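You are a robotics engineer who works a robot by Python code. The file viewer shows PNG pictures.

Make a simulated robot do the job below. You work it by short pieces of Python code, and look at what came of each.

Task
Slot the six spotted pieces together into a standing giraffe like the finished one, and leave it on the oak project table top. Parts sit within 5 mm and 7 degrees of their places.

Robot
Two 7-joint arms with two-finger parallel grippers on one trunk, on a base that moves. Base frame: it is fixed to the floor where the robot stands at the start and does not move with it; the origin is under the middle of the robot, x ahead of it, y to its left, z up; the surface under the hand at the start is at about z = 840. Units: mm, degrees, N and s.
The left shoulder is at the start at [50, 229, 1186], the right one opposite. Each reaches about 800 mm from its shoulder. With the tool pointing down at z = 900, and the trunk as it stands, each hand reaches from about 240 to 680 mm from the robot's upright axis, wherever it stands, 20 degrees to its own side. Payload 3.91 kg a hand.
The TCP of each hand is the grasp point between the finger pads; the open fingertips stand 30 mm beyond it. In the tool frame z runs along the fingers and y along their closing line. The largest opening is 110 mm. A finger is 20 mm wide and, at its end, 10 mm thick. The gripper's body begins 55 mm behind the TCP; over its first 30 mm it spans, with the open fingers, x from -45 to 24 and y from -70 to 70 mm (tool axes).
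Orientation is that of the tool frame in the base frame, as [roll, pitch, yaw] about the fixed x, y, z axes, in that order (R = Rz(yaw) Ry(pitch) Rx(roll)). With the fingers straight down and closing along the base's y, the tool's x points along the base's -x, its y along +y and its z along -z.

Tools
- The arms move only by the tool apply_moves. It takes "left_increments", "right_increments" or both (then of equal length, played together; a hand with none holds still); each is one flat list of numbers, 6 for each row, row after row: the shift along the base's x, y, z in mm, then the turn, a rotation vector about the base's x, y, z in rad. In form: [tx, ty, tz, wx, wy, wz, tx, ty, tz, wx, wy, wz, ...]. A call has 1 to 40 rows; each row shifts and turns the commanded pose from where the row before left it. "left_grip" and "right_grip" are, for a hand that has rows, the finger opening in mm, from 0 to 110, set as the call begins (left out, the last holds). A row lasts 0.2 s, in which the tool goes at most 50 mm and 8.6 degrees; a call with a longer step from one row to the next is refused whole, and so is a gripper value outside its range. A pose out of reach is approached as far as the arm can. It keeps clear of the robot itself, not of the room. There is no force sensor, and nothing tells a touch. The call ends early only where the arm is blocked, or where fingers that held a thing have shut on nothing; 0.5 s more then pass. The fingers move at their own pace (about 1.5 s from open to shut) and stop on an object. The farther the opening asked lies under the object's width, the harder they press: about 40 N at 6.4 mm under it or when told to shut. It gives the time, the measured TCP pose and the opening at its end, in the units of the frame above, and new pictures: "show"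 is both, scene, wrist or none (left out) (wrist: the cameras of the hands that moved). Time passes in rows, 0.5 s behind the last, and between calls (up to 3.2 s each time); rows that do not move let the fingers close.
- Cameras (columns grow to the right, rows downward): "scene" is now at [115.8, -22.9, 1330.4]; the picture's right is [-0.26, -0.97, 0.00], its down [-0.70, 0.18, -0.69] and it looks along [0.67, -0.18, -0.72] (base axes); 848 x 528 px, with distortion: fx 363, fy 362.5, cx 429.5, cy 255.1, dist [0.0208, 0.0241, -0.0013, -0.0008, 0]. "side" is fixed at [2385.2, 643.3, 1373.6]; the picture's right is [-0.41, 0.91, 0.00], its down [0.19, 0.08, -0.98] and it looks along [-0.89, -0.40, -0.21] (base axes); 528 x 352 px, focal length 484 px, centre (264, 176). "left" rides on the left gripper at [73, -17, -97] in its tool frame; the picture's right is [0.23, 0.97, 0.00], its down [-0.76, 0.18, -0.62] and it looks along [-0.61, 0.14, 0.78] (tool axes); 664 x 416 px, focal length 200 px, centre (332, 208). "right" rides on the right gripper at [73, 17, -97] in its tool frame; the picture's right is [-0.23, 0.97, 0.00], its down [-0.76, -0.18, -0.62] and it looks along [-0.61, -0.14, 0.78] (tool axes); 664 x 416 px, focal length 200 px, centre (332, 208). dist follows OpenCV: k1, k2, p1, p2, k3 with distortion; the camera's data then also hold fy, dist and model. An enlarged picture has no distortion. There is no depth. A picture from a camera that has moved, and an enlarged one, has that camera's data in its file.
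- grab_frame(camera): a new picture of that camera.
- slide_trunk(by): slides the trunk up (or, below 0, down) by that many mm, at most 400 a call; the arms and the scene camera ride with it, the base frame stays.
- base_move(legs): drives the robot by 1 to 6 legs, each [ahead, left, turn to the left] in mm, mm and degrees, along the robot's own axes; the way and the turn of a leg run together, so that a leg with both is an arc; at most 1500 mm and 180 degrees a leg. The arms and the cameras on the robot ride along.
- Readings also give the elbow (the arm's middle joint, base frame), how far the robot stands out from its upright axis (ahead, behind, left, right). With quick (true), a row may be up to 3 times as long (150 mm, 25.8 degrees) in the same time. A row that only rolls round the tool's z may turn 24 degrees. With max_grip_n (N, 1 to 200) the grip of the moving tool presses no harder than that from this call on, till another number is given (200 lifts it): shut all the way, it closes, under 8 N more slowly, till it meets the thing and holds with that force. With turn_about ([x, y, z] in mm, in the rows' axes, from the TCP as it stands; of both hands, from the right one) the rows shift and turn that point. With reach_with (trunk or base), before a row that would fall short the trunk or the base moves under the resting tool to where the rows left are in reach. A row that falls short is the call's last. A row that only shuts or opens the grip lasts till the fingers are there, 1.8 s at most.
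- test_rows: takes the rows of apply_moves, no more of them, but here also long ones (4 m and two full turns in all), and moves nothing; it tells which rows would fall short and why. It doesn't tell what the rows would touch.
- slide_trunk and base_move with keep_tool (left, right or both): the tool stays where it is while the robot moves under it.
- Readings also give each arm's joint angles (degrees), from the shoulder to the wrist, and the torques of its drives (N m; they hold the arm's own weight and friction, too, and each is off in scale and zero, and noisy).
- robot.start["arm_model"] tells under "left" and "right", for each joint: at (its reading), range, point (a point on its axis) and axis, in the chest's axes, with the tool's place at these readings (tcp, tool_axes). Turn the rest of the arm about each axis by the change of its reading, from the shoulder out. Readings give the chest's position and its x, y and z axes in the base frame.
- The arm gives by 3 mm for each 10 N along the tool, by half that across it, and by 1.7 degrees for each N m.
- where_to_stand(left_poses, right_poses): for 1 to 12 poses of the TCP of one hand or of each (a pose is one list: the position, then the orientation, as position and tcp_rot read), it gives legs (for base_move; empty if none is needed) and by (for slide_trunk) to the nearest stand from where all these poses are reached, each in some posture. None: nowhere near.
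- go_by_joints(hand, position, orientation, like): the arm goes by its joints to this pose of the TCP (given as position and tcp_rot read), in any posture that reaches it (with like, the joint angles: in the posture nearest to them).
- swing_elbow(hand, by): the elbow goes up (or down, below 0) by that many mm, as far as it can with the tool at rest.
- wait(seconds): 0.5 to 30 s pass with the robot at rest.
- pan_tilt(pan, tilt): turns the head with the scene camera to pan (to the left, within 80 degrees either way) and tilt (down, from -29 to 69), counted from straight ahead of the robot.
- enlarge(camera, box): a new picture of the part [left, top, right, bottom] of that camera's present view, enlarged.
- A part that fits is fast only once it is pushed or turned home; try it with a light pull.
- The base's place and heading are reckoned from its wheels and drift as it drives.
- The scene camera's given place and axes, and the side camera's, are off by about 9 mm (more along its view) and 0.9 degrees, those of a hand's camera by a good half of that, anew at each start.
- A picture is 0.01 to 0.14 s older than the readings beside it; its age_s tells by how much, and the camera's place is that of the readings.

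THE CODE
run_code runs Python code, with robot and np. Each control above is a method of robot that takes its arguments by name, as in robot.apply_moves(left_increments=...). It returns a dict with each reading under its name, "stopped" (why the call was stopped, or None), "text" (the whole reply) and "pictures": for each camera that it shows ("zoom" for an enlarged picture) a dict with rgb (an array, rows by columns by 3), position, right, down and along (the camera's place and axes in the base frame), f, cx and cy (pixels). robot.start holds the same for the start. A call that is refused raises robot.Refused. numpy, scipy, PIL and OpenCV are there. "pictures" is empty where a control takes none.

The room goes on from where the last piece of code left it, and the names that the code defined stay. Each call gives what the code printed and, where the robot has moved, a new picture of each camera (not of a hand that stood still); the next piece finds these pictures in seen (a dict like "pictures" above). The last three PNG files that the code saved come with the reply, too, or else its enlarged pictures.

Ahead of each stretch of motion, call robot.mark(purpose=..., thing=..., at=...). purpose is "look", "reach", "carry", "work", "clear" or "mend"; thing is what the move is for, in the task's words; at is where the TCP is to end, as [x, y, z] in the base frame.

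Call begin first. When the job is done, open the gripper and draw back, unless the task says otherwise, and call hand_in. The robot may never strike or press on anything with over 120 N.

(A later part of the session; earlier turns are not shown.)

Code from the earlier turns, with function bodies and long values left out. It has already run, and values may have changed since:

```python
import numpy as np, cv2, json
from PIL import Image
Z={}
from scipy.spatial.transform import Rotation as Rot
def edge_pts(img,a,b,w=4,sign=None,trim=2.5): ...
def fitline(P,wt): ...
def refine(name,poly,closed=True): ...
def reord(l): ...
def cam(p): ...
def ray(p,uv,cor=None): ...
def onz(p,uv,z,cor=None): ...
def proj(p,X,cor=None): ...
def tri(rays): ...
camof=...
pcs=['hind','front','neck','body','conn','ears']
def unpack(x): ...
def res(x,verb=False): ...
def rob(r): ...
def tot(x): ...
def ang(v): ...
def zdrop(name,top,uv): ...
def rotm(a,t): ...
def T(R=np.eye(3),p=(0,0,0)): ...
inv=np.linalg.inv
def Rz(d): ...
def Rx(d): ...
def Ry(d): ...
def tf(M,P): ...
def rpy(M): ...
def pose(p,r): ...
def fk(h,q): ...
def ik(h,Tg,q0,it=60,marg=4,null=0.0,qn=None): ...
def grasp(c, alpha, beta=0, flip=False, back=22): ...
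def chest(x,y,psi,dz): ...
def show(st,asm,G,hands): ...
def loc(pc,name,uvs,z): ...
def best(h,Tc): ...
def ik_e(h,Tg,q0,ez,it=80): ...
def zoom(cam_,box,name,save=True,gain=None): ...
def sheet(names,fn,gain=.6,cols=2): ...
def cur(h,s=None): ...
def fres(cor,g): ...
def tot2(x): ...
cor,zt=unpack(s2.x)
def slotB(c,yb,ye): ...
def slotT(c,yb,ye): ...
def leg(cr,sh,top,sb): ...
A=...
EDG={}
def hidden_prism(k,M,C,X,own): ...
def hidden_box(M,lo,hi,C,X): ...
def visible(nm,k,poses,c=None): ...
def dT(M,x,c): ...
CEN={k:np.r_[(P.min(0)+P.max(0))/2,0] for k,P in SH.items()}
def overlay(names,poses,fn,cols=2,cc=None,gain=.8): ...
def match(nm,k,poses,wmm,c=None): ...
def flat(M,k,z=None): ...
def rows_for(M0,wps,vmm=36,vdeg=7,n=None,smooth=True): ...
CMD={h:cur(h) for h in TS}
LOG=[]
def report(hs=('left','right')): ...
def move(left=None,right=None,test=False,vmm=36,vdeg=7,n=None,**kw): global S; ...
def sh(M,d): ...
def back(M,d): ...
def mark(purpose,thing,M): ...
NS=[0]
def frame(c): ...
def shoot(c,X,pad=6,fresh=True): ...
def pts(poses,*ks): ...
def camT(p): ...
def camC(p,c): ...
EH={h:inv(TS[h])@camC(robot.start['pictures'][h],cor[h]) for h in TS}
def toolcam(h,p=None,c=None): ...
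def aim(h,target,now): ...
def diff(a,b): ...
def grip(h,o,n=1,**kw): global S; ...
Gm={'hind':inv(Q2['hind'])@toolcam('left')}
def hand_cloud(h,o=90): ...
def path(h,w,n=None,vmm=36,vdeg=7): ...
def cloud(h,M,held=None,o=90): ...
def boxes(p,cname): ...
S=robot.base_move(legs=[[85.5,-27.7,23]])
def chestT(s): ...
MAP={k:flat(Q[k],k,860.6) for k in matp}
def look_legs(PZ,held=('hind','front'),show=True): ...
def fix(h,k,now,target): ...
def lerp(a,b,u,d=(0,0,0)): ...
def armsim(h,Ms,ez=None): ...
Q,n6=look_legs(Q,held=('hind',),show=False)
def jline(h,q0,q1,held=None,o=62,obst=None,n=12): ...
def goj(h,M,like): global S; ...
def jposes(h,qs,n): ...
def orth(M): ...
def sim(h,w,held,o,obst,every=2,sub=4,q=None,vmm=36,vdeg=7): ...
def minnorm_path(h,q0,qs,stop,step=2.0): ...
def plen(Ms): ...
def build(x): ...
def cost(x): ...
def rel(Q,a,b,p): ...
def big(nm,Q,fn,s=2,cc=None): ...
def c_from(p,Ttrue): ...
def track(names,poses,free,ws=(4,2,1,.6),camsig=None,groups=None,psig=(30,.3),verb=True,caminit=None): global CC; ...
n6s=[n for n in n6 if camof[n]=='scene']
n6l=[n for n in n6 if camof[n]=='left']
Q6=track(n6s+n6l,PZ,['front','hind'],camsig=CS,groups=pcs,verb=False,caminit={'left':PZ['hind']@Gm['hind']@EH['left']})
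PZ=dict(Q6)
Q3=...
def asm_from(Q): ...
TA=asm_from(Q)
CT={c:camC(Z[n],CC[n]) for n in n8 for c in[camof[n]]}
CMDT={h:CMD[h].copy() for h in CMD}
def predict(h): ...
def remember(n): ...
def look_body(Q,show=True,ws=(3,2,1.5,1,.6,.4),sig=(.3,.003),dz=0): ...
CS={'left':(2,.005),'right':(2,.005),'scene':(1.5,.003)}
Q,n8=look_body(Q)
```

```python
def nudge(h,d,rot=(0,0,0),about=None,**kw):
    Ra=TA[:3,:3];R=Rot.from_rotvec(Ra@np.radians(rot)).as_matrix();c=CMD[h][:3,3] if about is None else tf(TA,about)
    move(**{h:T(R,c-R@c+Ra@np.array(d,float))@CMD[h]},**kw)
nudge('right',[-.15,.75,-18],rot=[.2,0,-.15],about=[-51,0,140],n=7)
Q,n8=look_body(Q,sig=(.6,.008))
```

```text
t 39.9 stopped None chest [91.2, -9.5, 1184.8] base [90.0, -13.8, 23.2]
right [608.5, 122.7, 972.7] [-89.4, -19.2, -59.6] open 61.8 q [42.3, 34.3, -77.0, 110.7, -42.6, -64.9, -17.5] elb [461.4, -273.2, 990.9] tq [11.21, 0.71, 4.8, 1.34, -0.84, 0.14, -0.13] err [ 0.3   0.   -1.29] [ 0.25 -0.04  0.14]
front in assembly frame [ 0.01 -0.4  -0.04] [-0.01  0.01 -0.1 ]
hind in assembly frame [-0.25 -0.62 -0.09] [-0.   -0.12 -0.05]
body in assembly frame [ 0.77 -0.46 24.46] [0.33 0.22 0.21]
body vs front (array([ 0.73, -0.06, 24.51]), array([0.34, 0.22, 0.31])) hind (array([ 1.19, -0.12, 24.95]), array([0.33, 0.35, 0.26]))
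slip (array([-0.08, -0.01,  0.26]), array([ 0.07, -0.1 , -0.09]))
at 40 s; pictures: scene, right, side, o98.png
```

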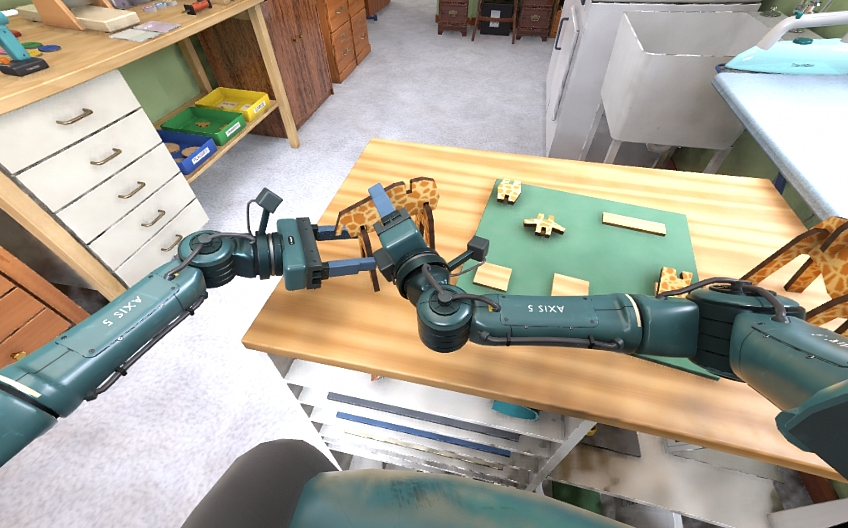

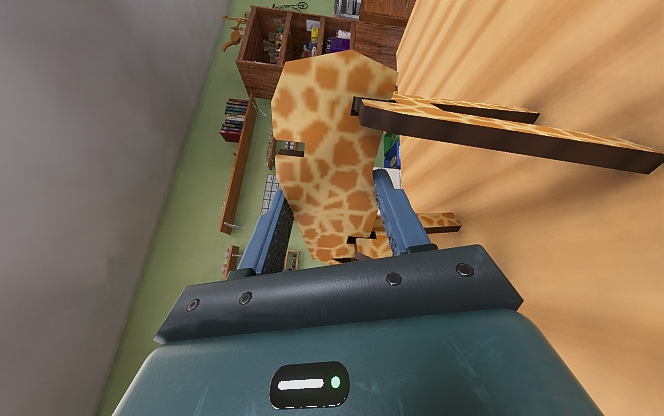

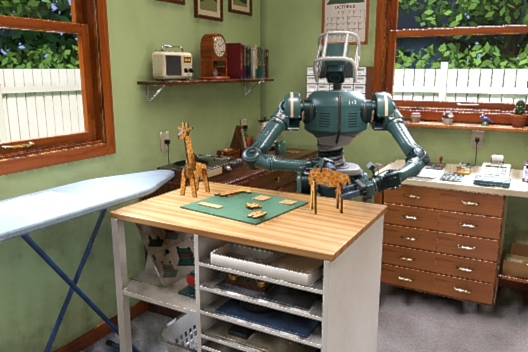

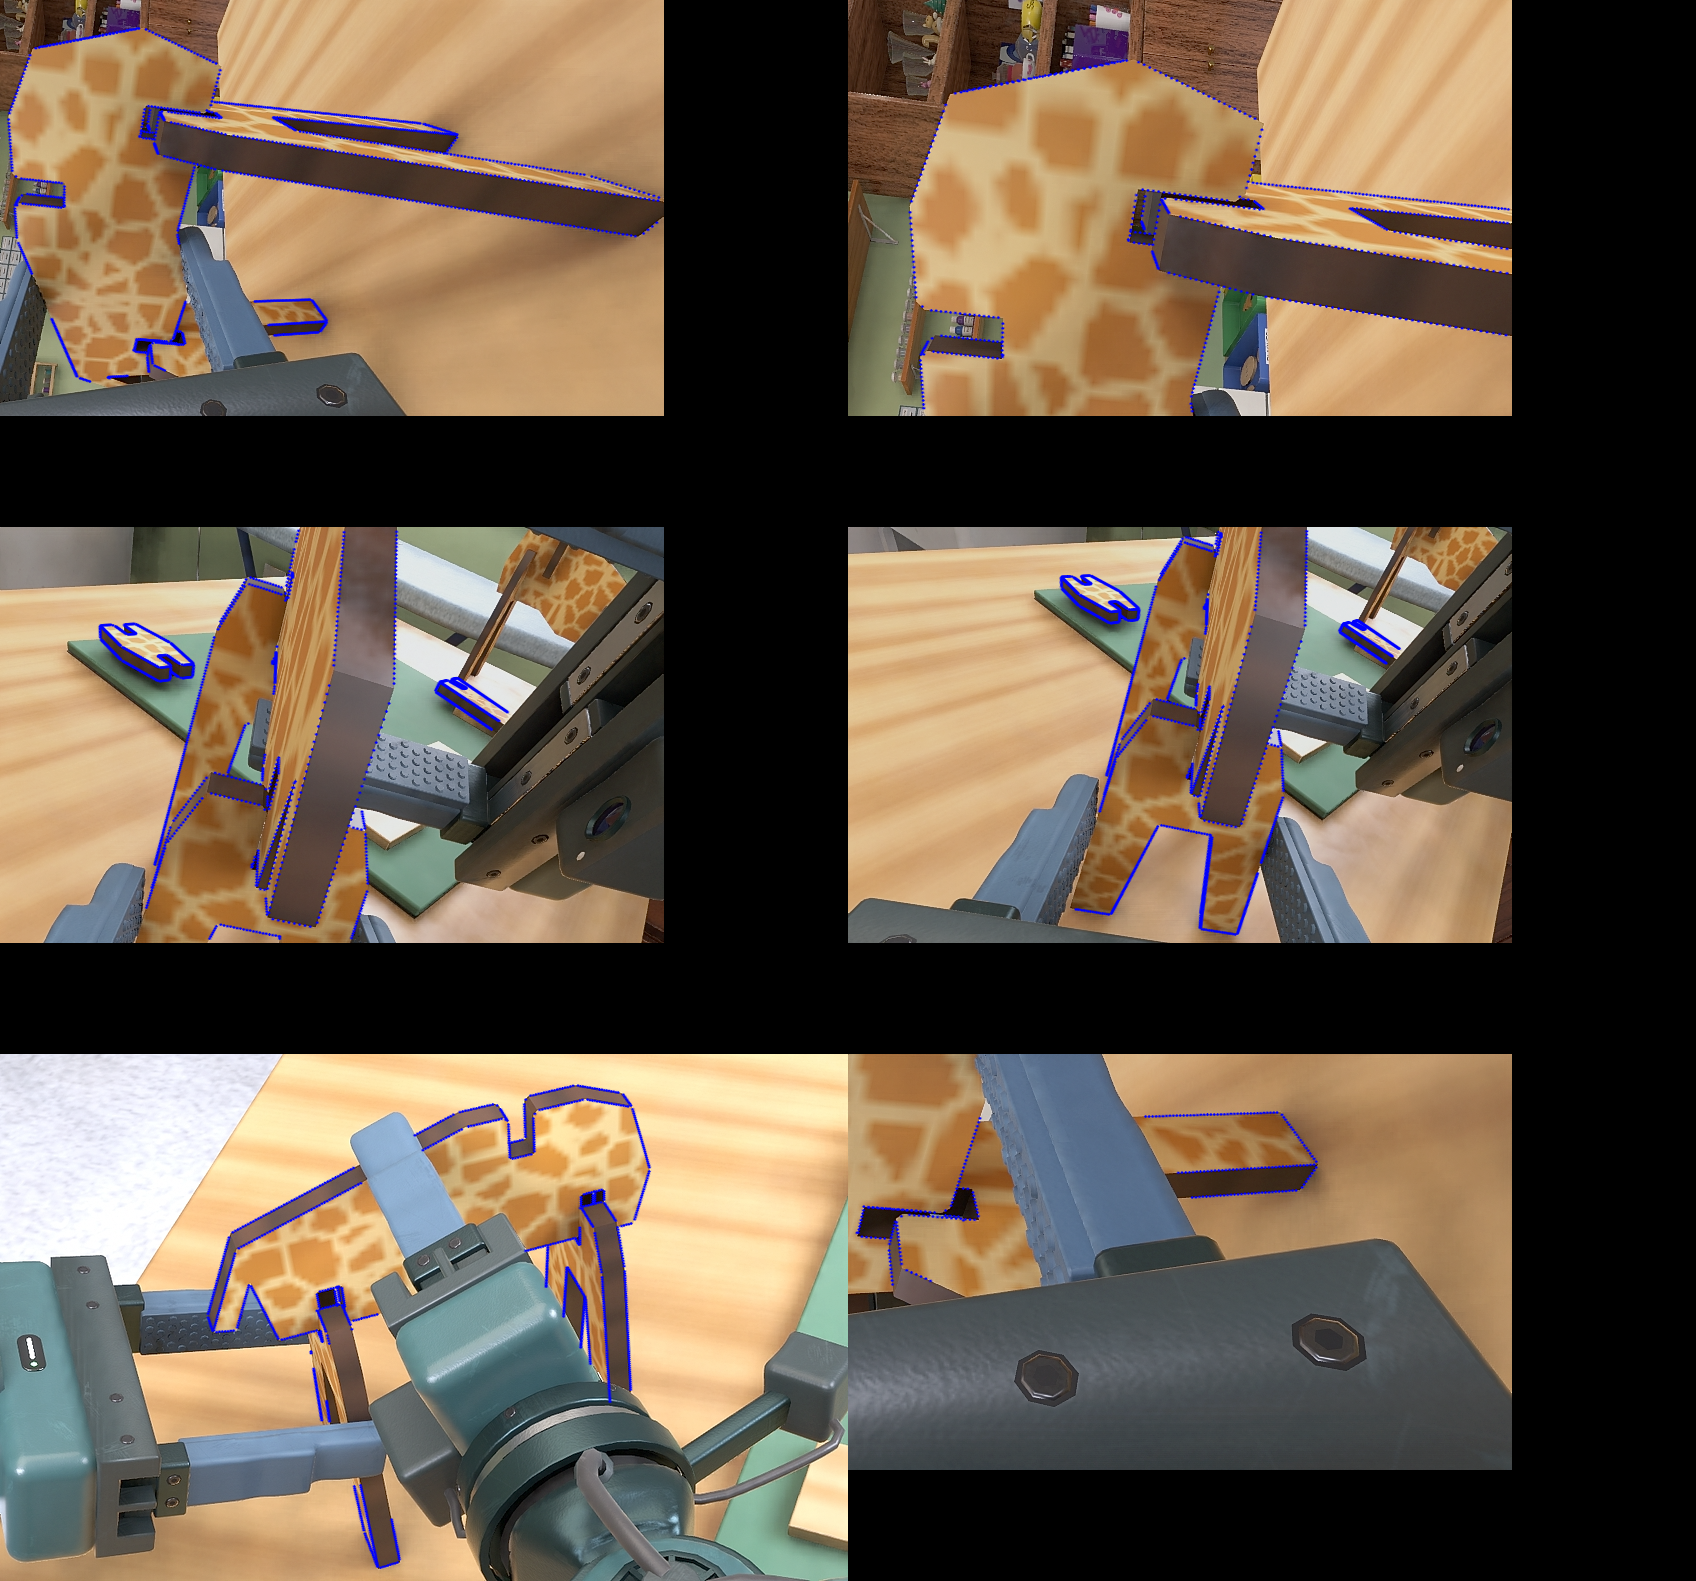

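```python
Ra=TA[:3,:3]
move(right=[sh(CMD['right'],Ra@[-.7,.1,-3]),sh(CMD['right'],Ra@[-.7,.2,-17])],n=8)
Q,n8=look_body(Q,sig=(.6,.008))
def wrench(h,s,tq0):
    q=np.array(s[h+'_joint angles']);C=chestT(s);M,P,ax=fk(h,q);J=np.r_[np.cross(ax,M[:3,3]-P).T/1000,ax.T]
    d=np.array(s[h+'_joint torques'])-tq0;sg=np.array([.5,.7,.4,.3,.1,.1,.05]);pr=np.array([30,30,30,.5,.5,.5])
    Aj=J.T/sg[:,None];w=np.linalg.solve(Aj.T@Aj+np.diag(1/pr**2),Aj.T@(d/sg));R=TA[:3,:3].T@C[:3,:3]
    return (R@w[:3]).round(1),(R@w[3:]).round(2)
tq0=np.array([11.4,.3,4.95,1.4,-.83,.14,-.15]);print('force of hand',wrench('right',S,tq0))
```

```text
t 41.8 stopped None chest [91.1, -9.4, 1184.8] base [90.0, -13.8, 23.2]
right [608.2, 122.3, 952.9] [-89.7, -19.5, -59.7] open 61.8 q [40.8, 33.4, -77.6, 108.1, -45.1, -64.4, -15.7] elb [454.9, -273.2, 984.7] tq [11.5, 0.21, 5.25, 1.77, -0.75, -0.44, -0.22] err [ 0.18 -1.1  -4.09] [-0.15  0.05 -0.06]
front in assembly frame [-0.12 -0.63 -0.01] [-0.05 -0.06 -0.03]
hind in assembly frame [-0.47 -0.8  -0.04] [-0.02  0.23 -0.02]
body in assembly frame [-0.02 -0.58  6.31] [ 0.16 -0.04  0.02]
body vs front (array([ 0.21, -0.03,  6.33]), array([0.21, 0.01, 0.05])) hind (array([0.09, 0.19, 6.27]), array([ 0.18, -0.27,  0.04]))
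slip (array([-0.1 ,  0.  ,  0.24]), array([ 0.  , -0.11, -0.07]))
force of hand (array([ 0.5, -2.4,  2. ]), array([-0.42, -0.06, -0.47]))
at 42 s; pictures: scene, right, side, o106.png
```

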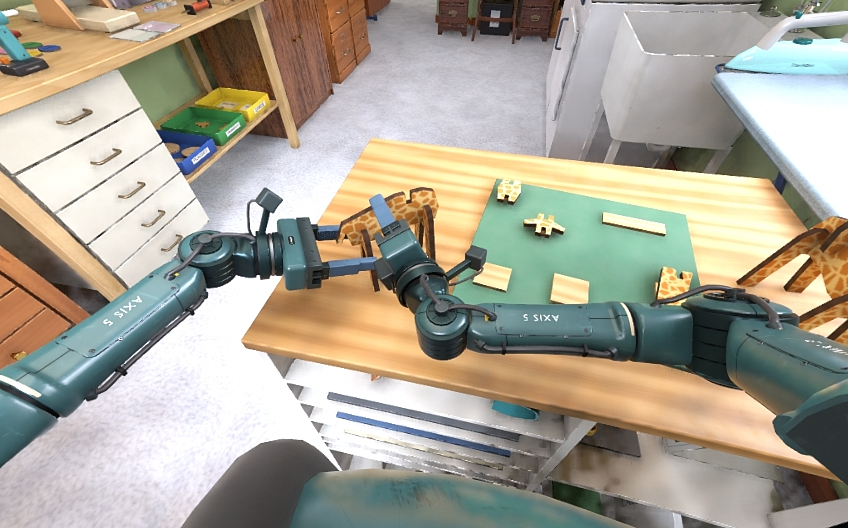

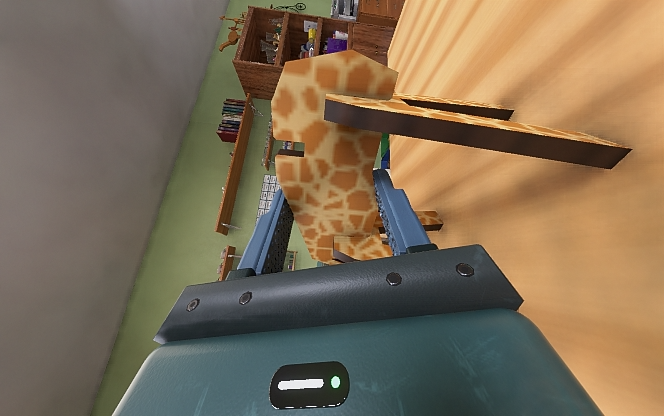

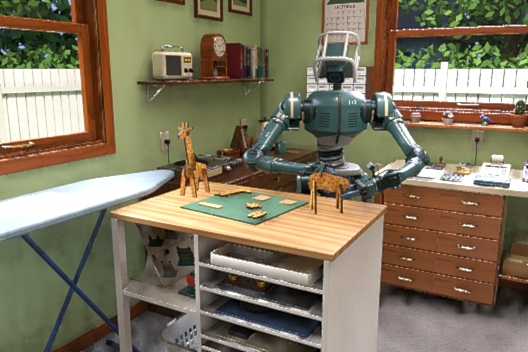

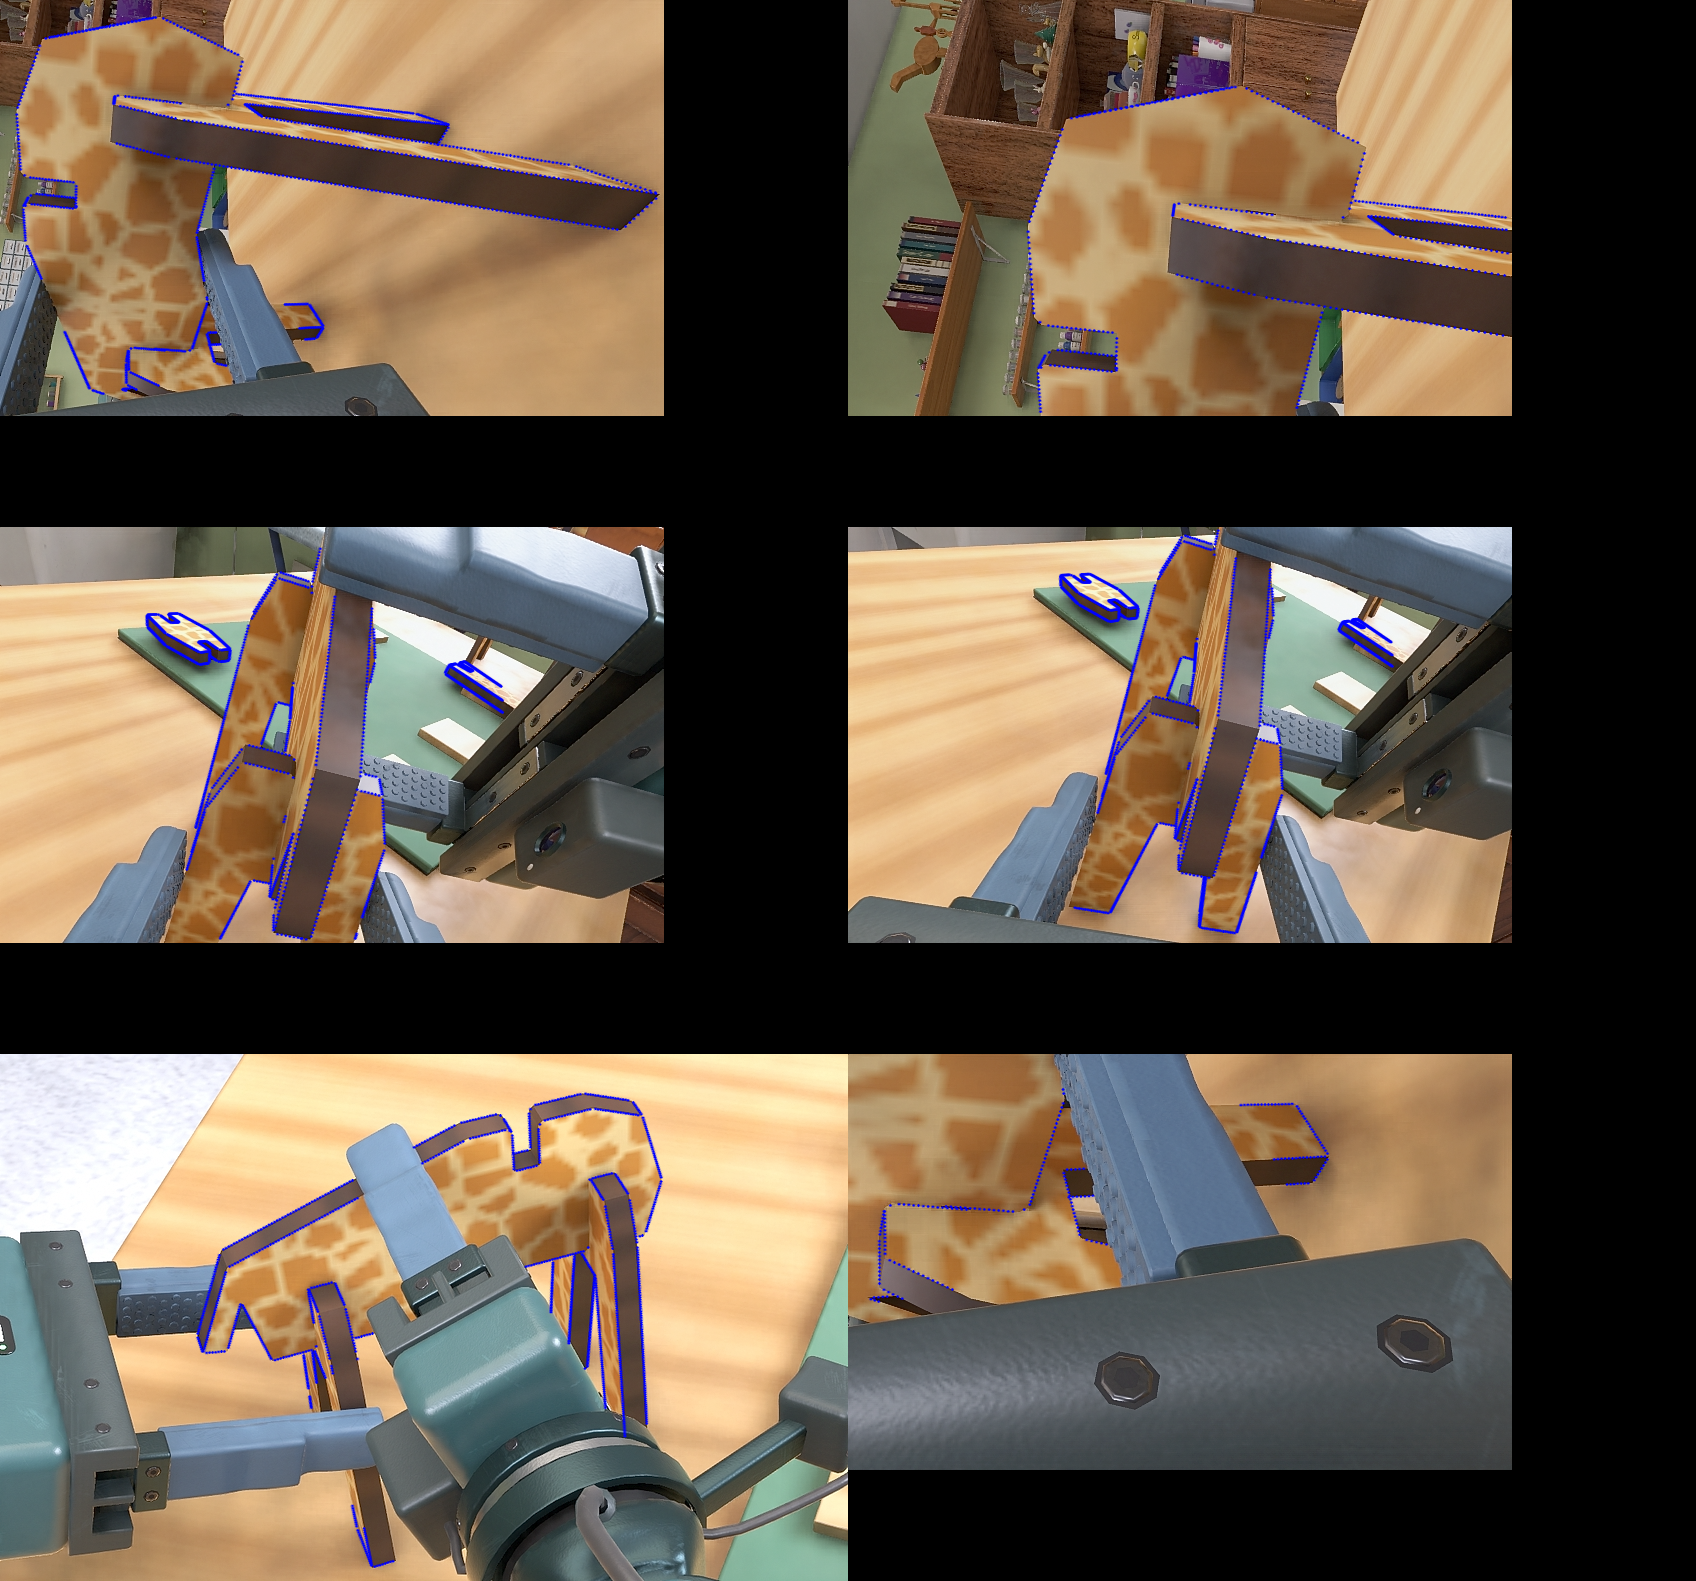

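```python
nudge('right',[0,0,-9.5],n=6)
print('force of hand',wrench('right',S,tq0))
Q,n8=look_body(Q,sig=(.6,.008),dz=4)
```

```text
t 43.2 stopped None chest [90.9, -9.6, 1184.9] base [90.0, -13.8, 23.2]
right [606.5, 124.6, 947.9] [-89.3, -19.5, -59.9] open 61.8 q [40.2, 33.1, -77.8, 106.9, -46.7, -63.9, -14.5] elb [448.9, -270.5, 981.1] tq [8.88, 0.47, 3.07, 0.49, -0.11, 0.03, -0.13] err [-1.52  1.2   0.41] [ 0.04 -0.27 -0.13]
force of hand (array([-0.3, -1.9, -4.6]), array([ 0.09,  0.02, -0.23]))
front in assembly frame [-0.07 -0.8   0.03] [-0.02 -0.11 -0.05]
hind in assembly frame [-0.55 -0.73 -0.04] [ 0.04  0.19 -0.06]
body in assembly frame [-0.23 -0.73  0.15] [ 0.43 -0.13 -0.01]
body vs front (array([0.04, 0.06, 0.12]), array([ 0.45, -0.02,  0.04])) hind (array([ 0.06,  0.21, -0.04]), array([ 0.39, -0.32,  0.05]))
slip (array([-0.09, -0.01,  0.23]), array([ 0.05, -0.1 , -0.08]))
at 43 s; pictures: scene, right, side, o114.png
```

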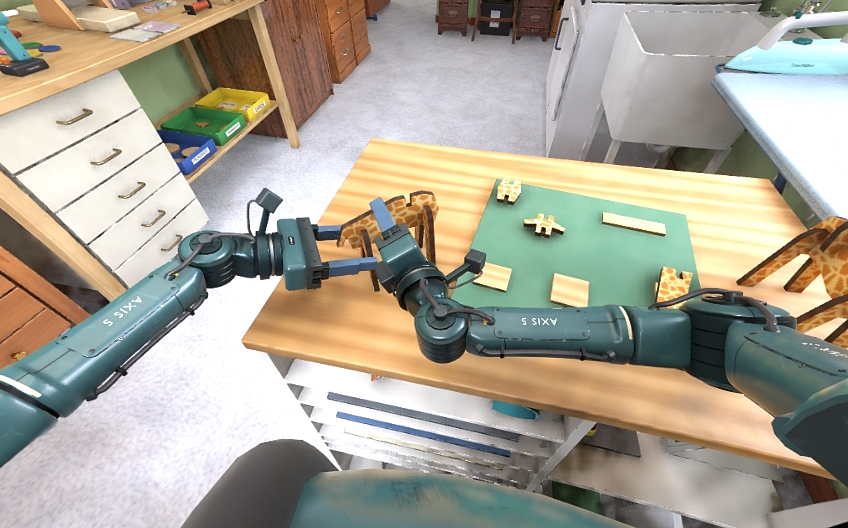

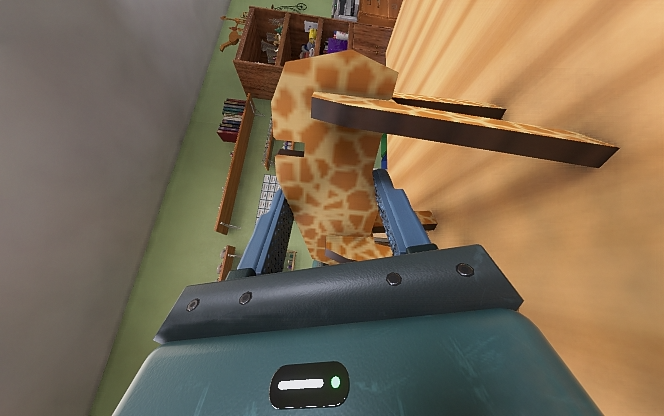

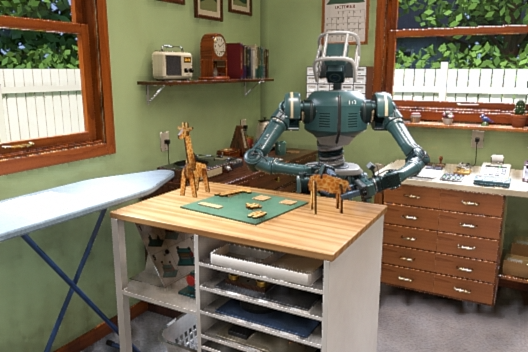

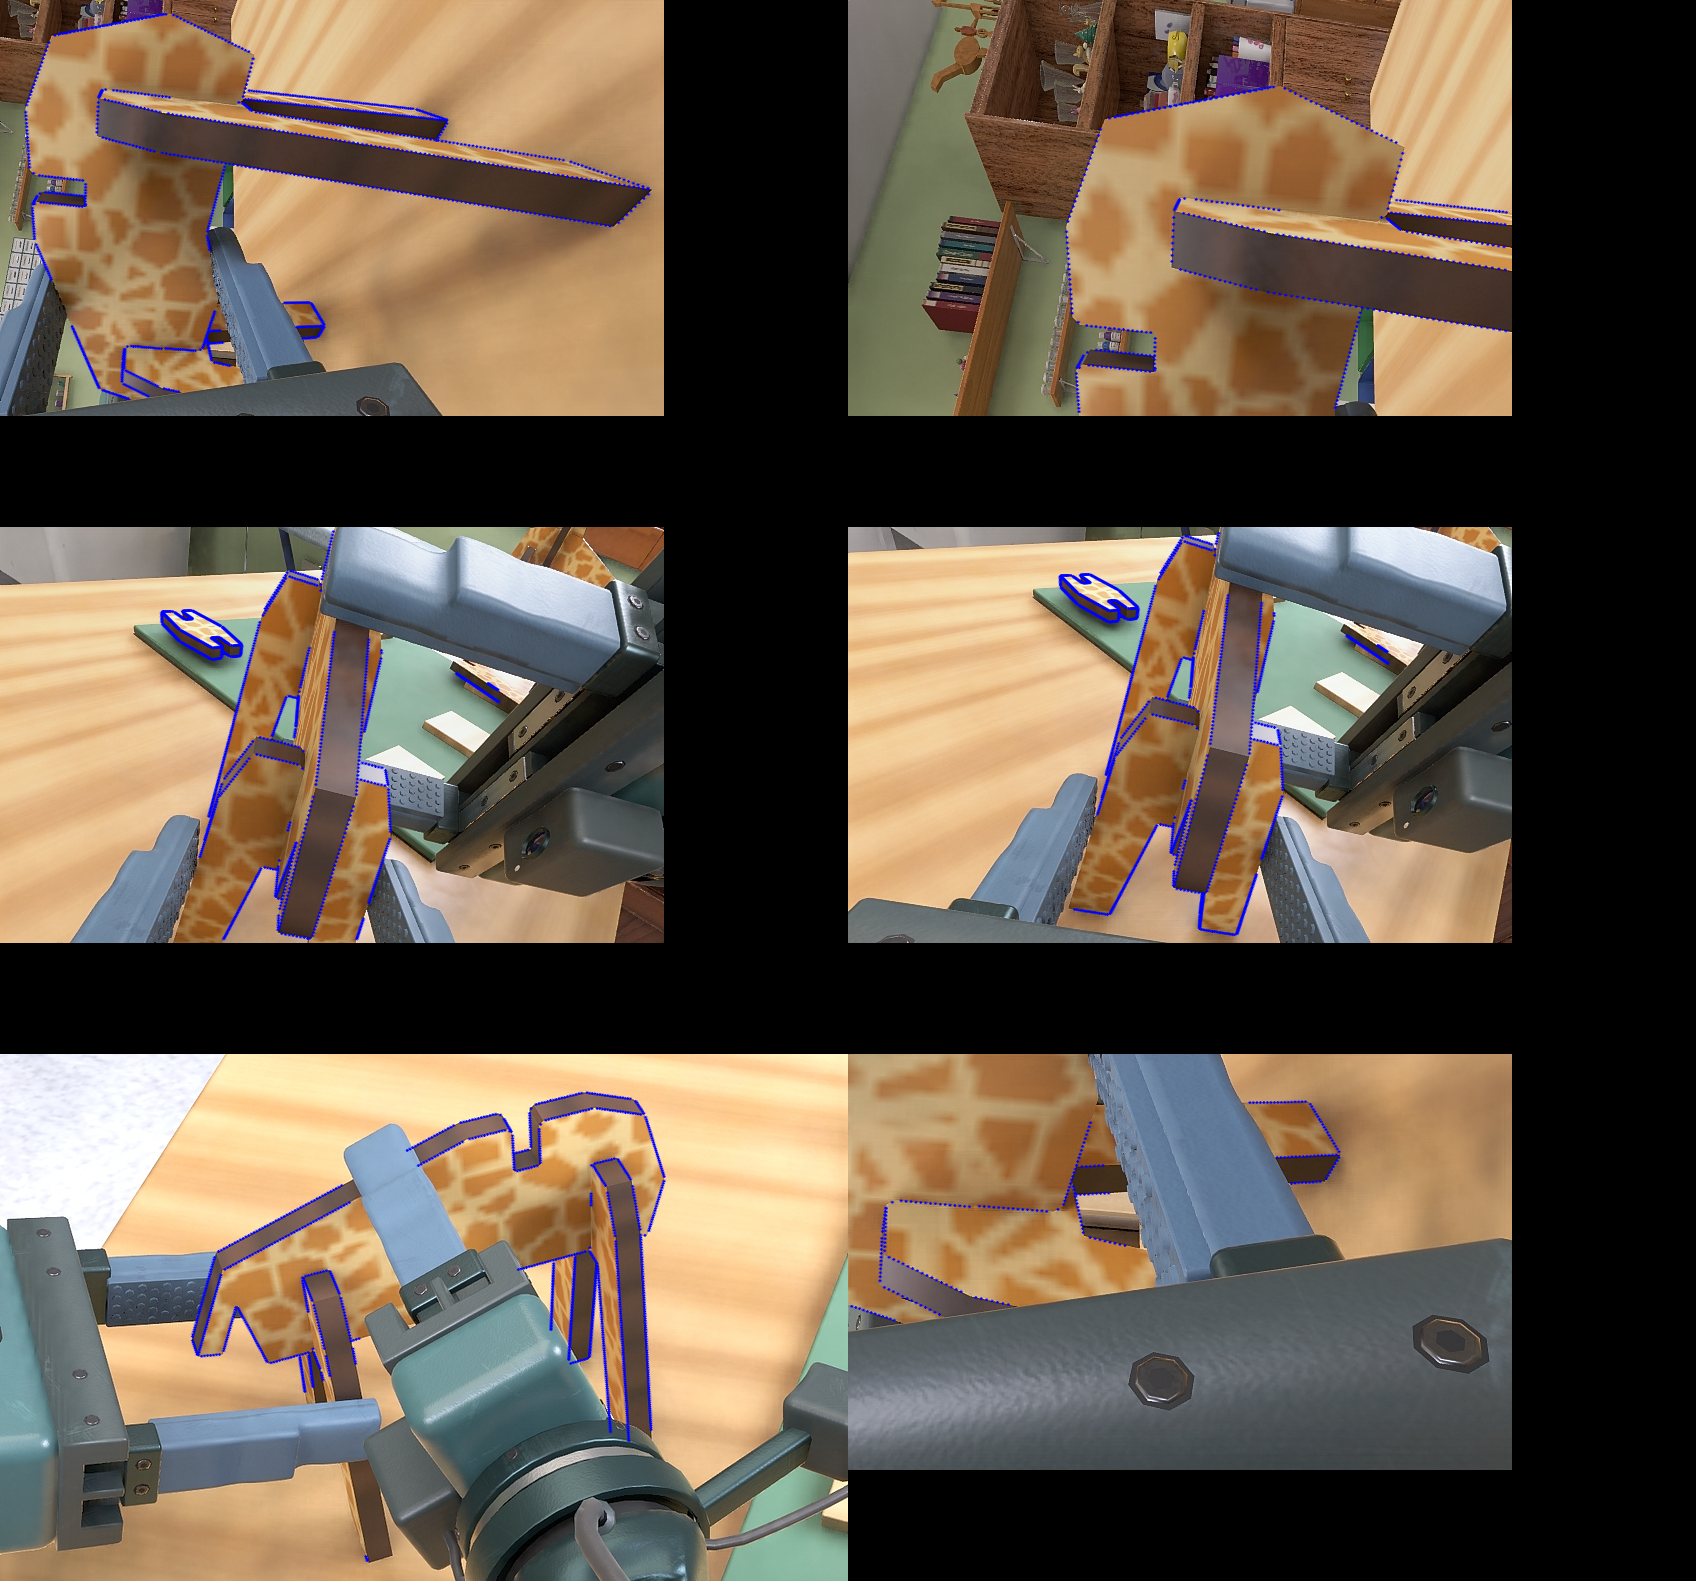

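```python
def rows(h,ds,**kw):
    global S
    a=[]
    for d in ds:a+=[float(x) for x in TA[:3,:3]@np.array(d,float)]+[0.,0.,0.];CMD[h]=sh(CMD[h],TA[:3,:3]@np.array(d,float))
    S=robot.apply_moves(**{h+'_increments':a},**kw);LOG.append(S);report([h])
    if S['stopped']:print(S['text'])
rows('right',[[0,0,-2.5],[0,0,-2],[0,0,0],[0,0,0],[0,0,4],[0,0,4],[0,0,3.3]])
print('force of hand',wrench('right',S,tq0));report(['left'])
Q,n8=look_body(Q,sig=(2,.01),dz=-4)
```

```text
t 44.9 stopped None chest [91.1, -9.5, 1184.7] base [90.0, -13.8, 23.2]
right [607.4, 124.0, 949.2] [-89.8, -19.5, -59.7] open 61.8 q [40.3, 33.3, -77.4, 107.6, -45.5, -64.0, -15.5] elb [454.4, -269.1, 982.1] tq [12.76, 0.72, 5.78, 1.55, -0.85, -0.32, -0.17] err [-0.62  0.6  -5.09] [-0.19  0.13 -0.1 ]
force of hand (array([1.1, 0.2, 2.7]), array([-0.43, -0.02, -0.23]))
t 44.9 stopped None chest [91.1, -9.5, 1184.7] base [90.0, -13.8, 23.2]
left [593.9, 189.3, 910.9] [179.3, -75.3, -59.2] open 66.0 q [46.8, 22.6, -57.9, 69.4, -57.2, 47.1, -81.2] elb [209.9, 402.2, 993.1] tq [12.2, -0.14, 2.48, 3.25, 0.01, 0.14, -0.09] err [-0.18  0.44  2.73] [-0.13 -0.14  0.39]
front in assembly frame [-0.22 -0.9   0.09] [-0.07 -0.04  0.06]
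hind in assembly frame [-0.67 -0.94  0.04] [-0.02  0.2   0.01]
body in assembly frame [-0.34 -0.63  1.61] [ 0.02 -0.11  0.07]
body vs front (array([-0.05,  0.16,  1.51]), array([ 0.09, -0.08,  0.  ])) hind (array([0.06, 0.17, 1.36]), array([ 0.04, -0.31,  0.05]))
slip (array([-0.1 ,  0.03,  0.21]), array([ 0.01, -0.14, -0.07]))
at 45 s; pictures: scene, side, o122.png
```

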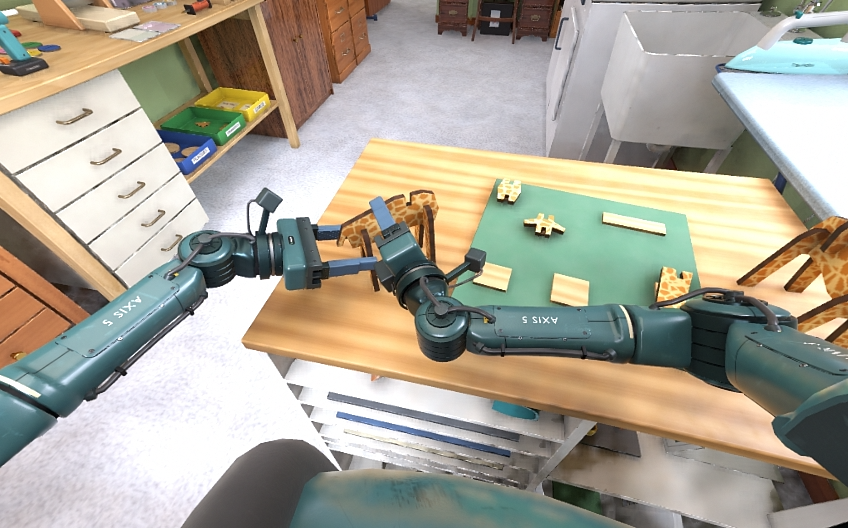

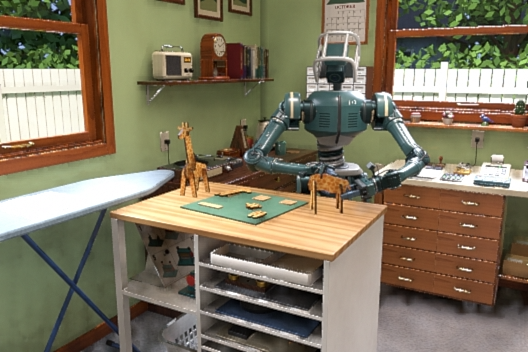

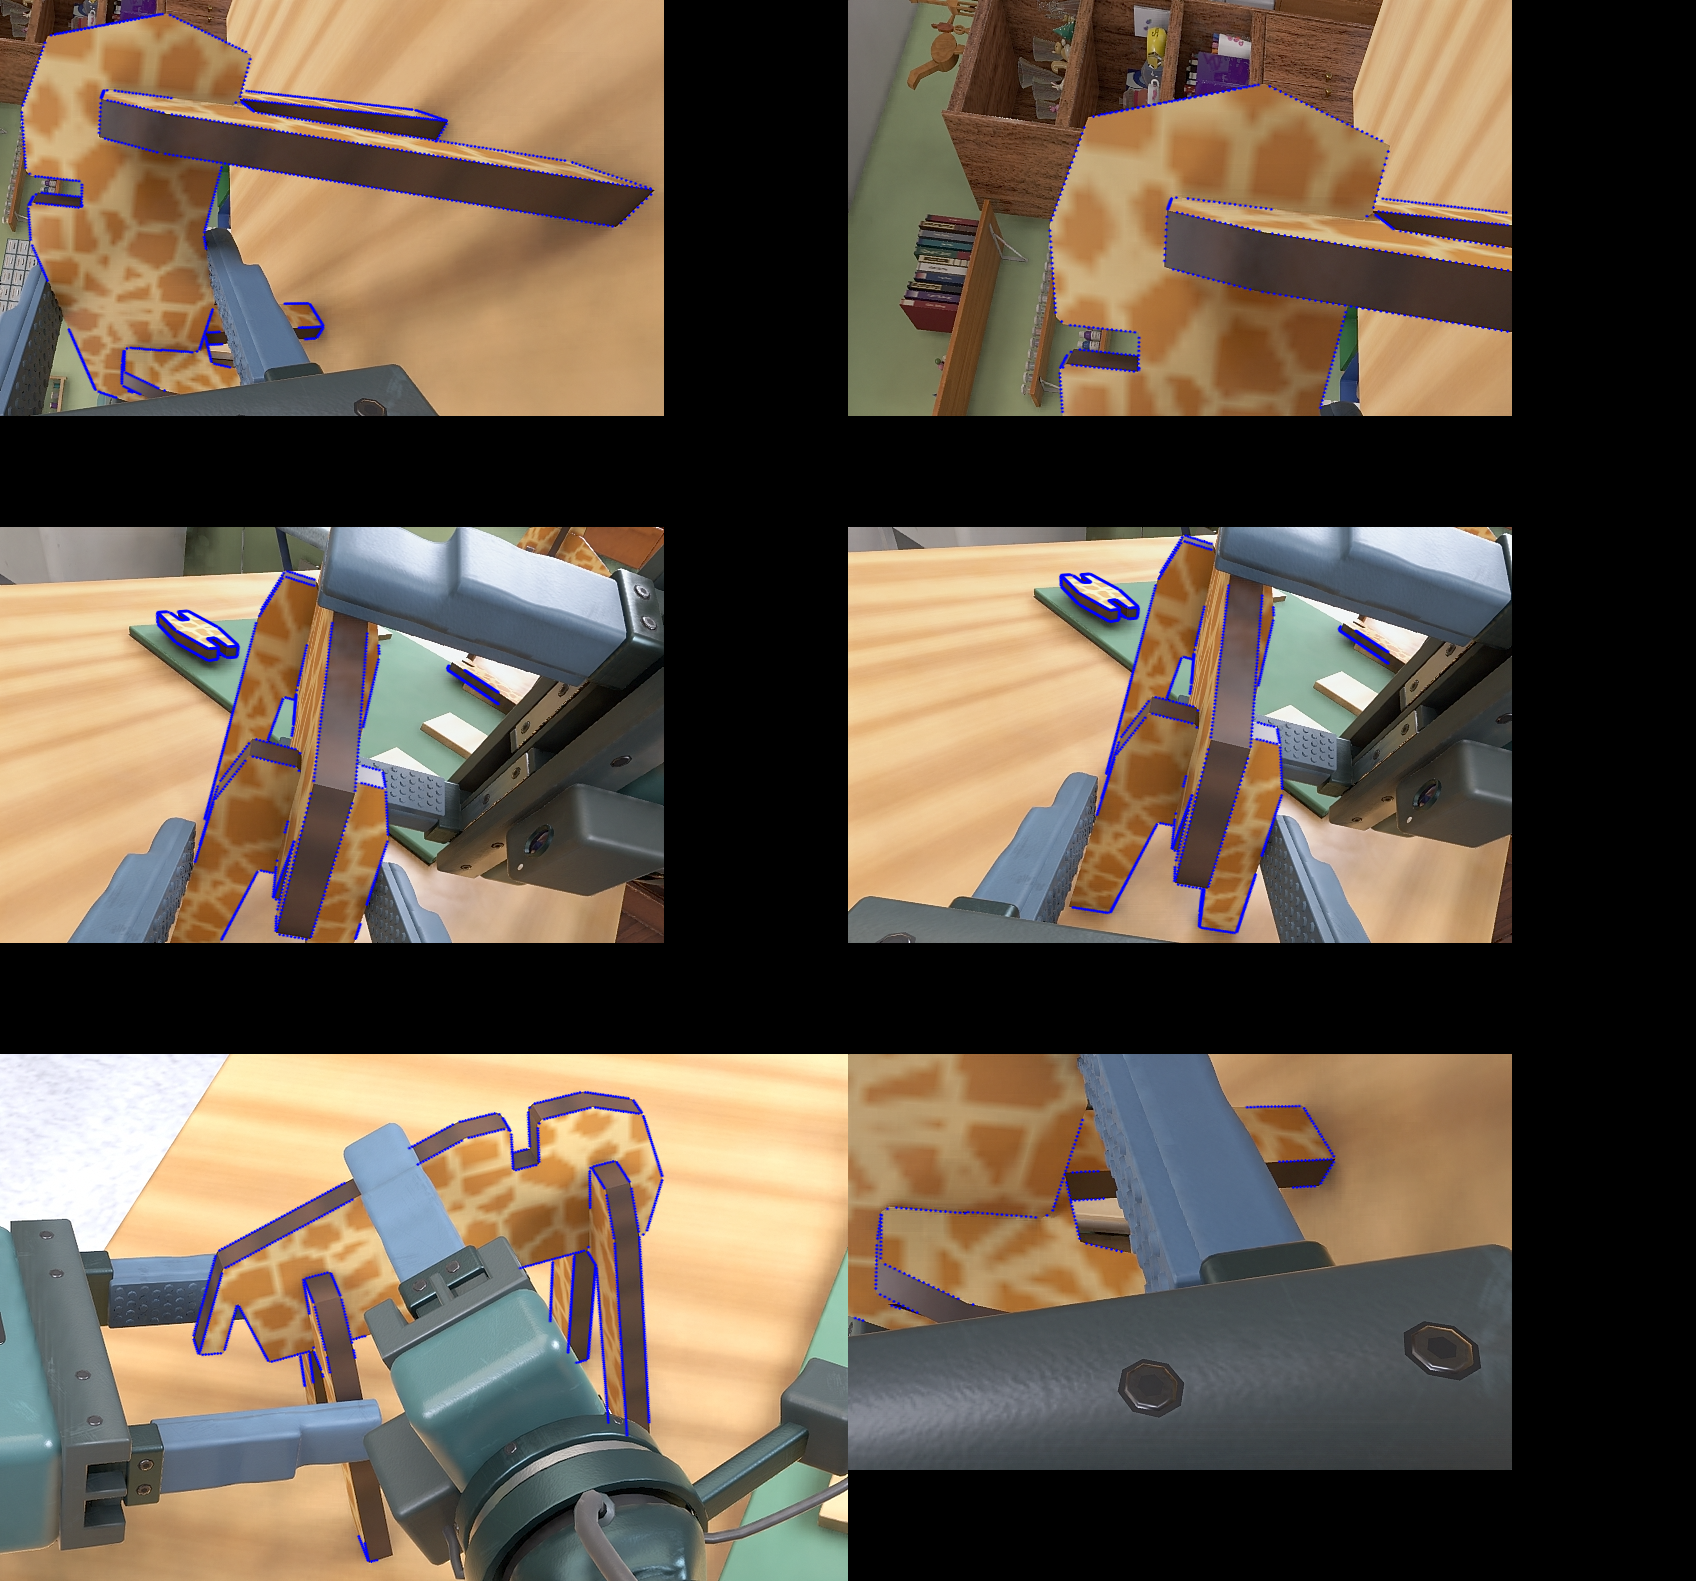

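```python
mark('work','body',sh(TA@A['body']@Gm['body'],[0,0,42]))
nudge('right',[0,0,6],n=3)
Q,n8=look_body(Q,sig=(2,.01),show=False);print('force of hand',wrench('right',S,tq0))
gap=rel(Q,'body','hind',[-102,0,86])[0][2]
if gap>5 and rel(Q,'body','front',[0,0,100])[0][2]>5:
    nudge('right',[0,0,42-gap],n=9)
    Q,n8=look_body(Q,sig=(.8,.008))
```

```text
t 45.7 stopped None chest [91.2, -9.5, 1184.6] base [90.0, -13.8, 23.2]
right [607.4, 123.6, 957.4] [-89.6, -19.4, -59.9] open 61.8 q [41.7, 33.6, -78.1, 108.7, -44.3, -65.0, -16.0] elb [456.8, -269.4, 984.3] tq [11.96, 0.64, 5.21, 1.74, -0.84, -0.14, -0.19] err [-0.62  0.2  -2.89] [-0.01  0.02 -0.23]
front in assembly frame [-0.2  -0.99  0.1 ] [-0.06 -0.04  0.08]
hind in assembly frame [-0.66 -1.03  0.11] [ 0.01  0.23 -0.01]
body in assembly frame [-0.24 -0.98  9.66] [ 0.13 -0.06 -0.04]
body vs front (array([ 0.04, -0.09,  9.56]), array([ 0.19, -0.02, -0.12])) hind (array([0.06, 0.17, 9.45]), array([ 0.12, -0.28, -0.03]))
slip (array([-0.09,  0.01,  0.23]), array([ 0.04, -0.14, -0.07]))
force of hand (array([ 0.9, -1.3,  1.8]), array([-0.31, -0.04, -0.1 ]))
t 47.8 stopped None chest [91.1, -9.5, 1184.6] base [90.0, -13.8, 23.2]
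right [608.7, 121.8, 990.2] [-89.6, -19.5, -59.9] open 61.8 q [43.8, 34.6, -76.0, 113.1, -39.5, -66.3, -20.6] elb [464.8, -271.9, 996.5] tq [11.93, 0.62, 5.1, 1.7, -0.78, 0.14, -0.17] err [ 0.68 -1.6  -2.64] [-0.1  -0.03 -0.23]
front in assembly frame [-0.44 -0.96  0.13] [-0.1  -0.02  0.  ]
hind in assembly frame [-0.64 -0.99  0.2 ] [-0.06  0.22 -0.02]
body in assembly frame [ 1.19 -0.88 42.42] [ 0.09 -0.07 -0.05]
body vs front (array([ 1.7 , -0.15, 42.28]), array([ 0.18, -0.05, -0.05])) hind (array([ 1.36,  0.11, 42.1 ]), array([ 0.14, -0.29, -0.03]))
slip (array([-0.08, -0.03,  0.24]), array([ 0.09, -0.13, -0.05]))
at 48 s; pictures: scene, right, side, o138.png
```

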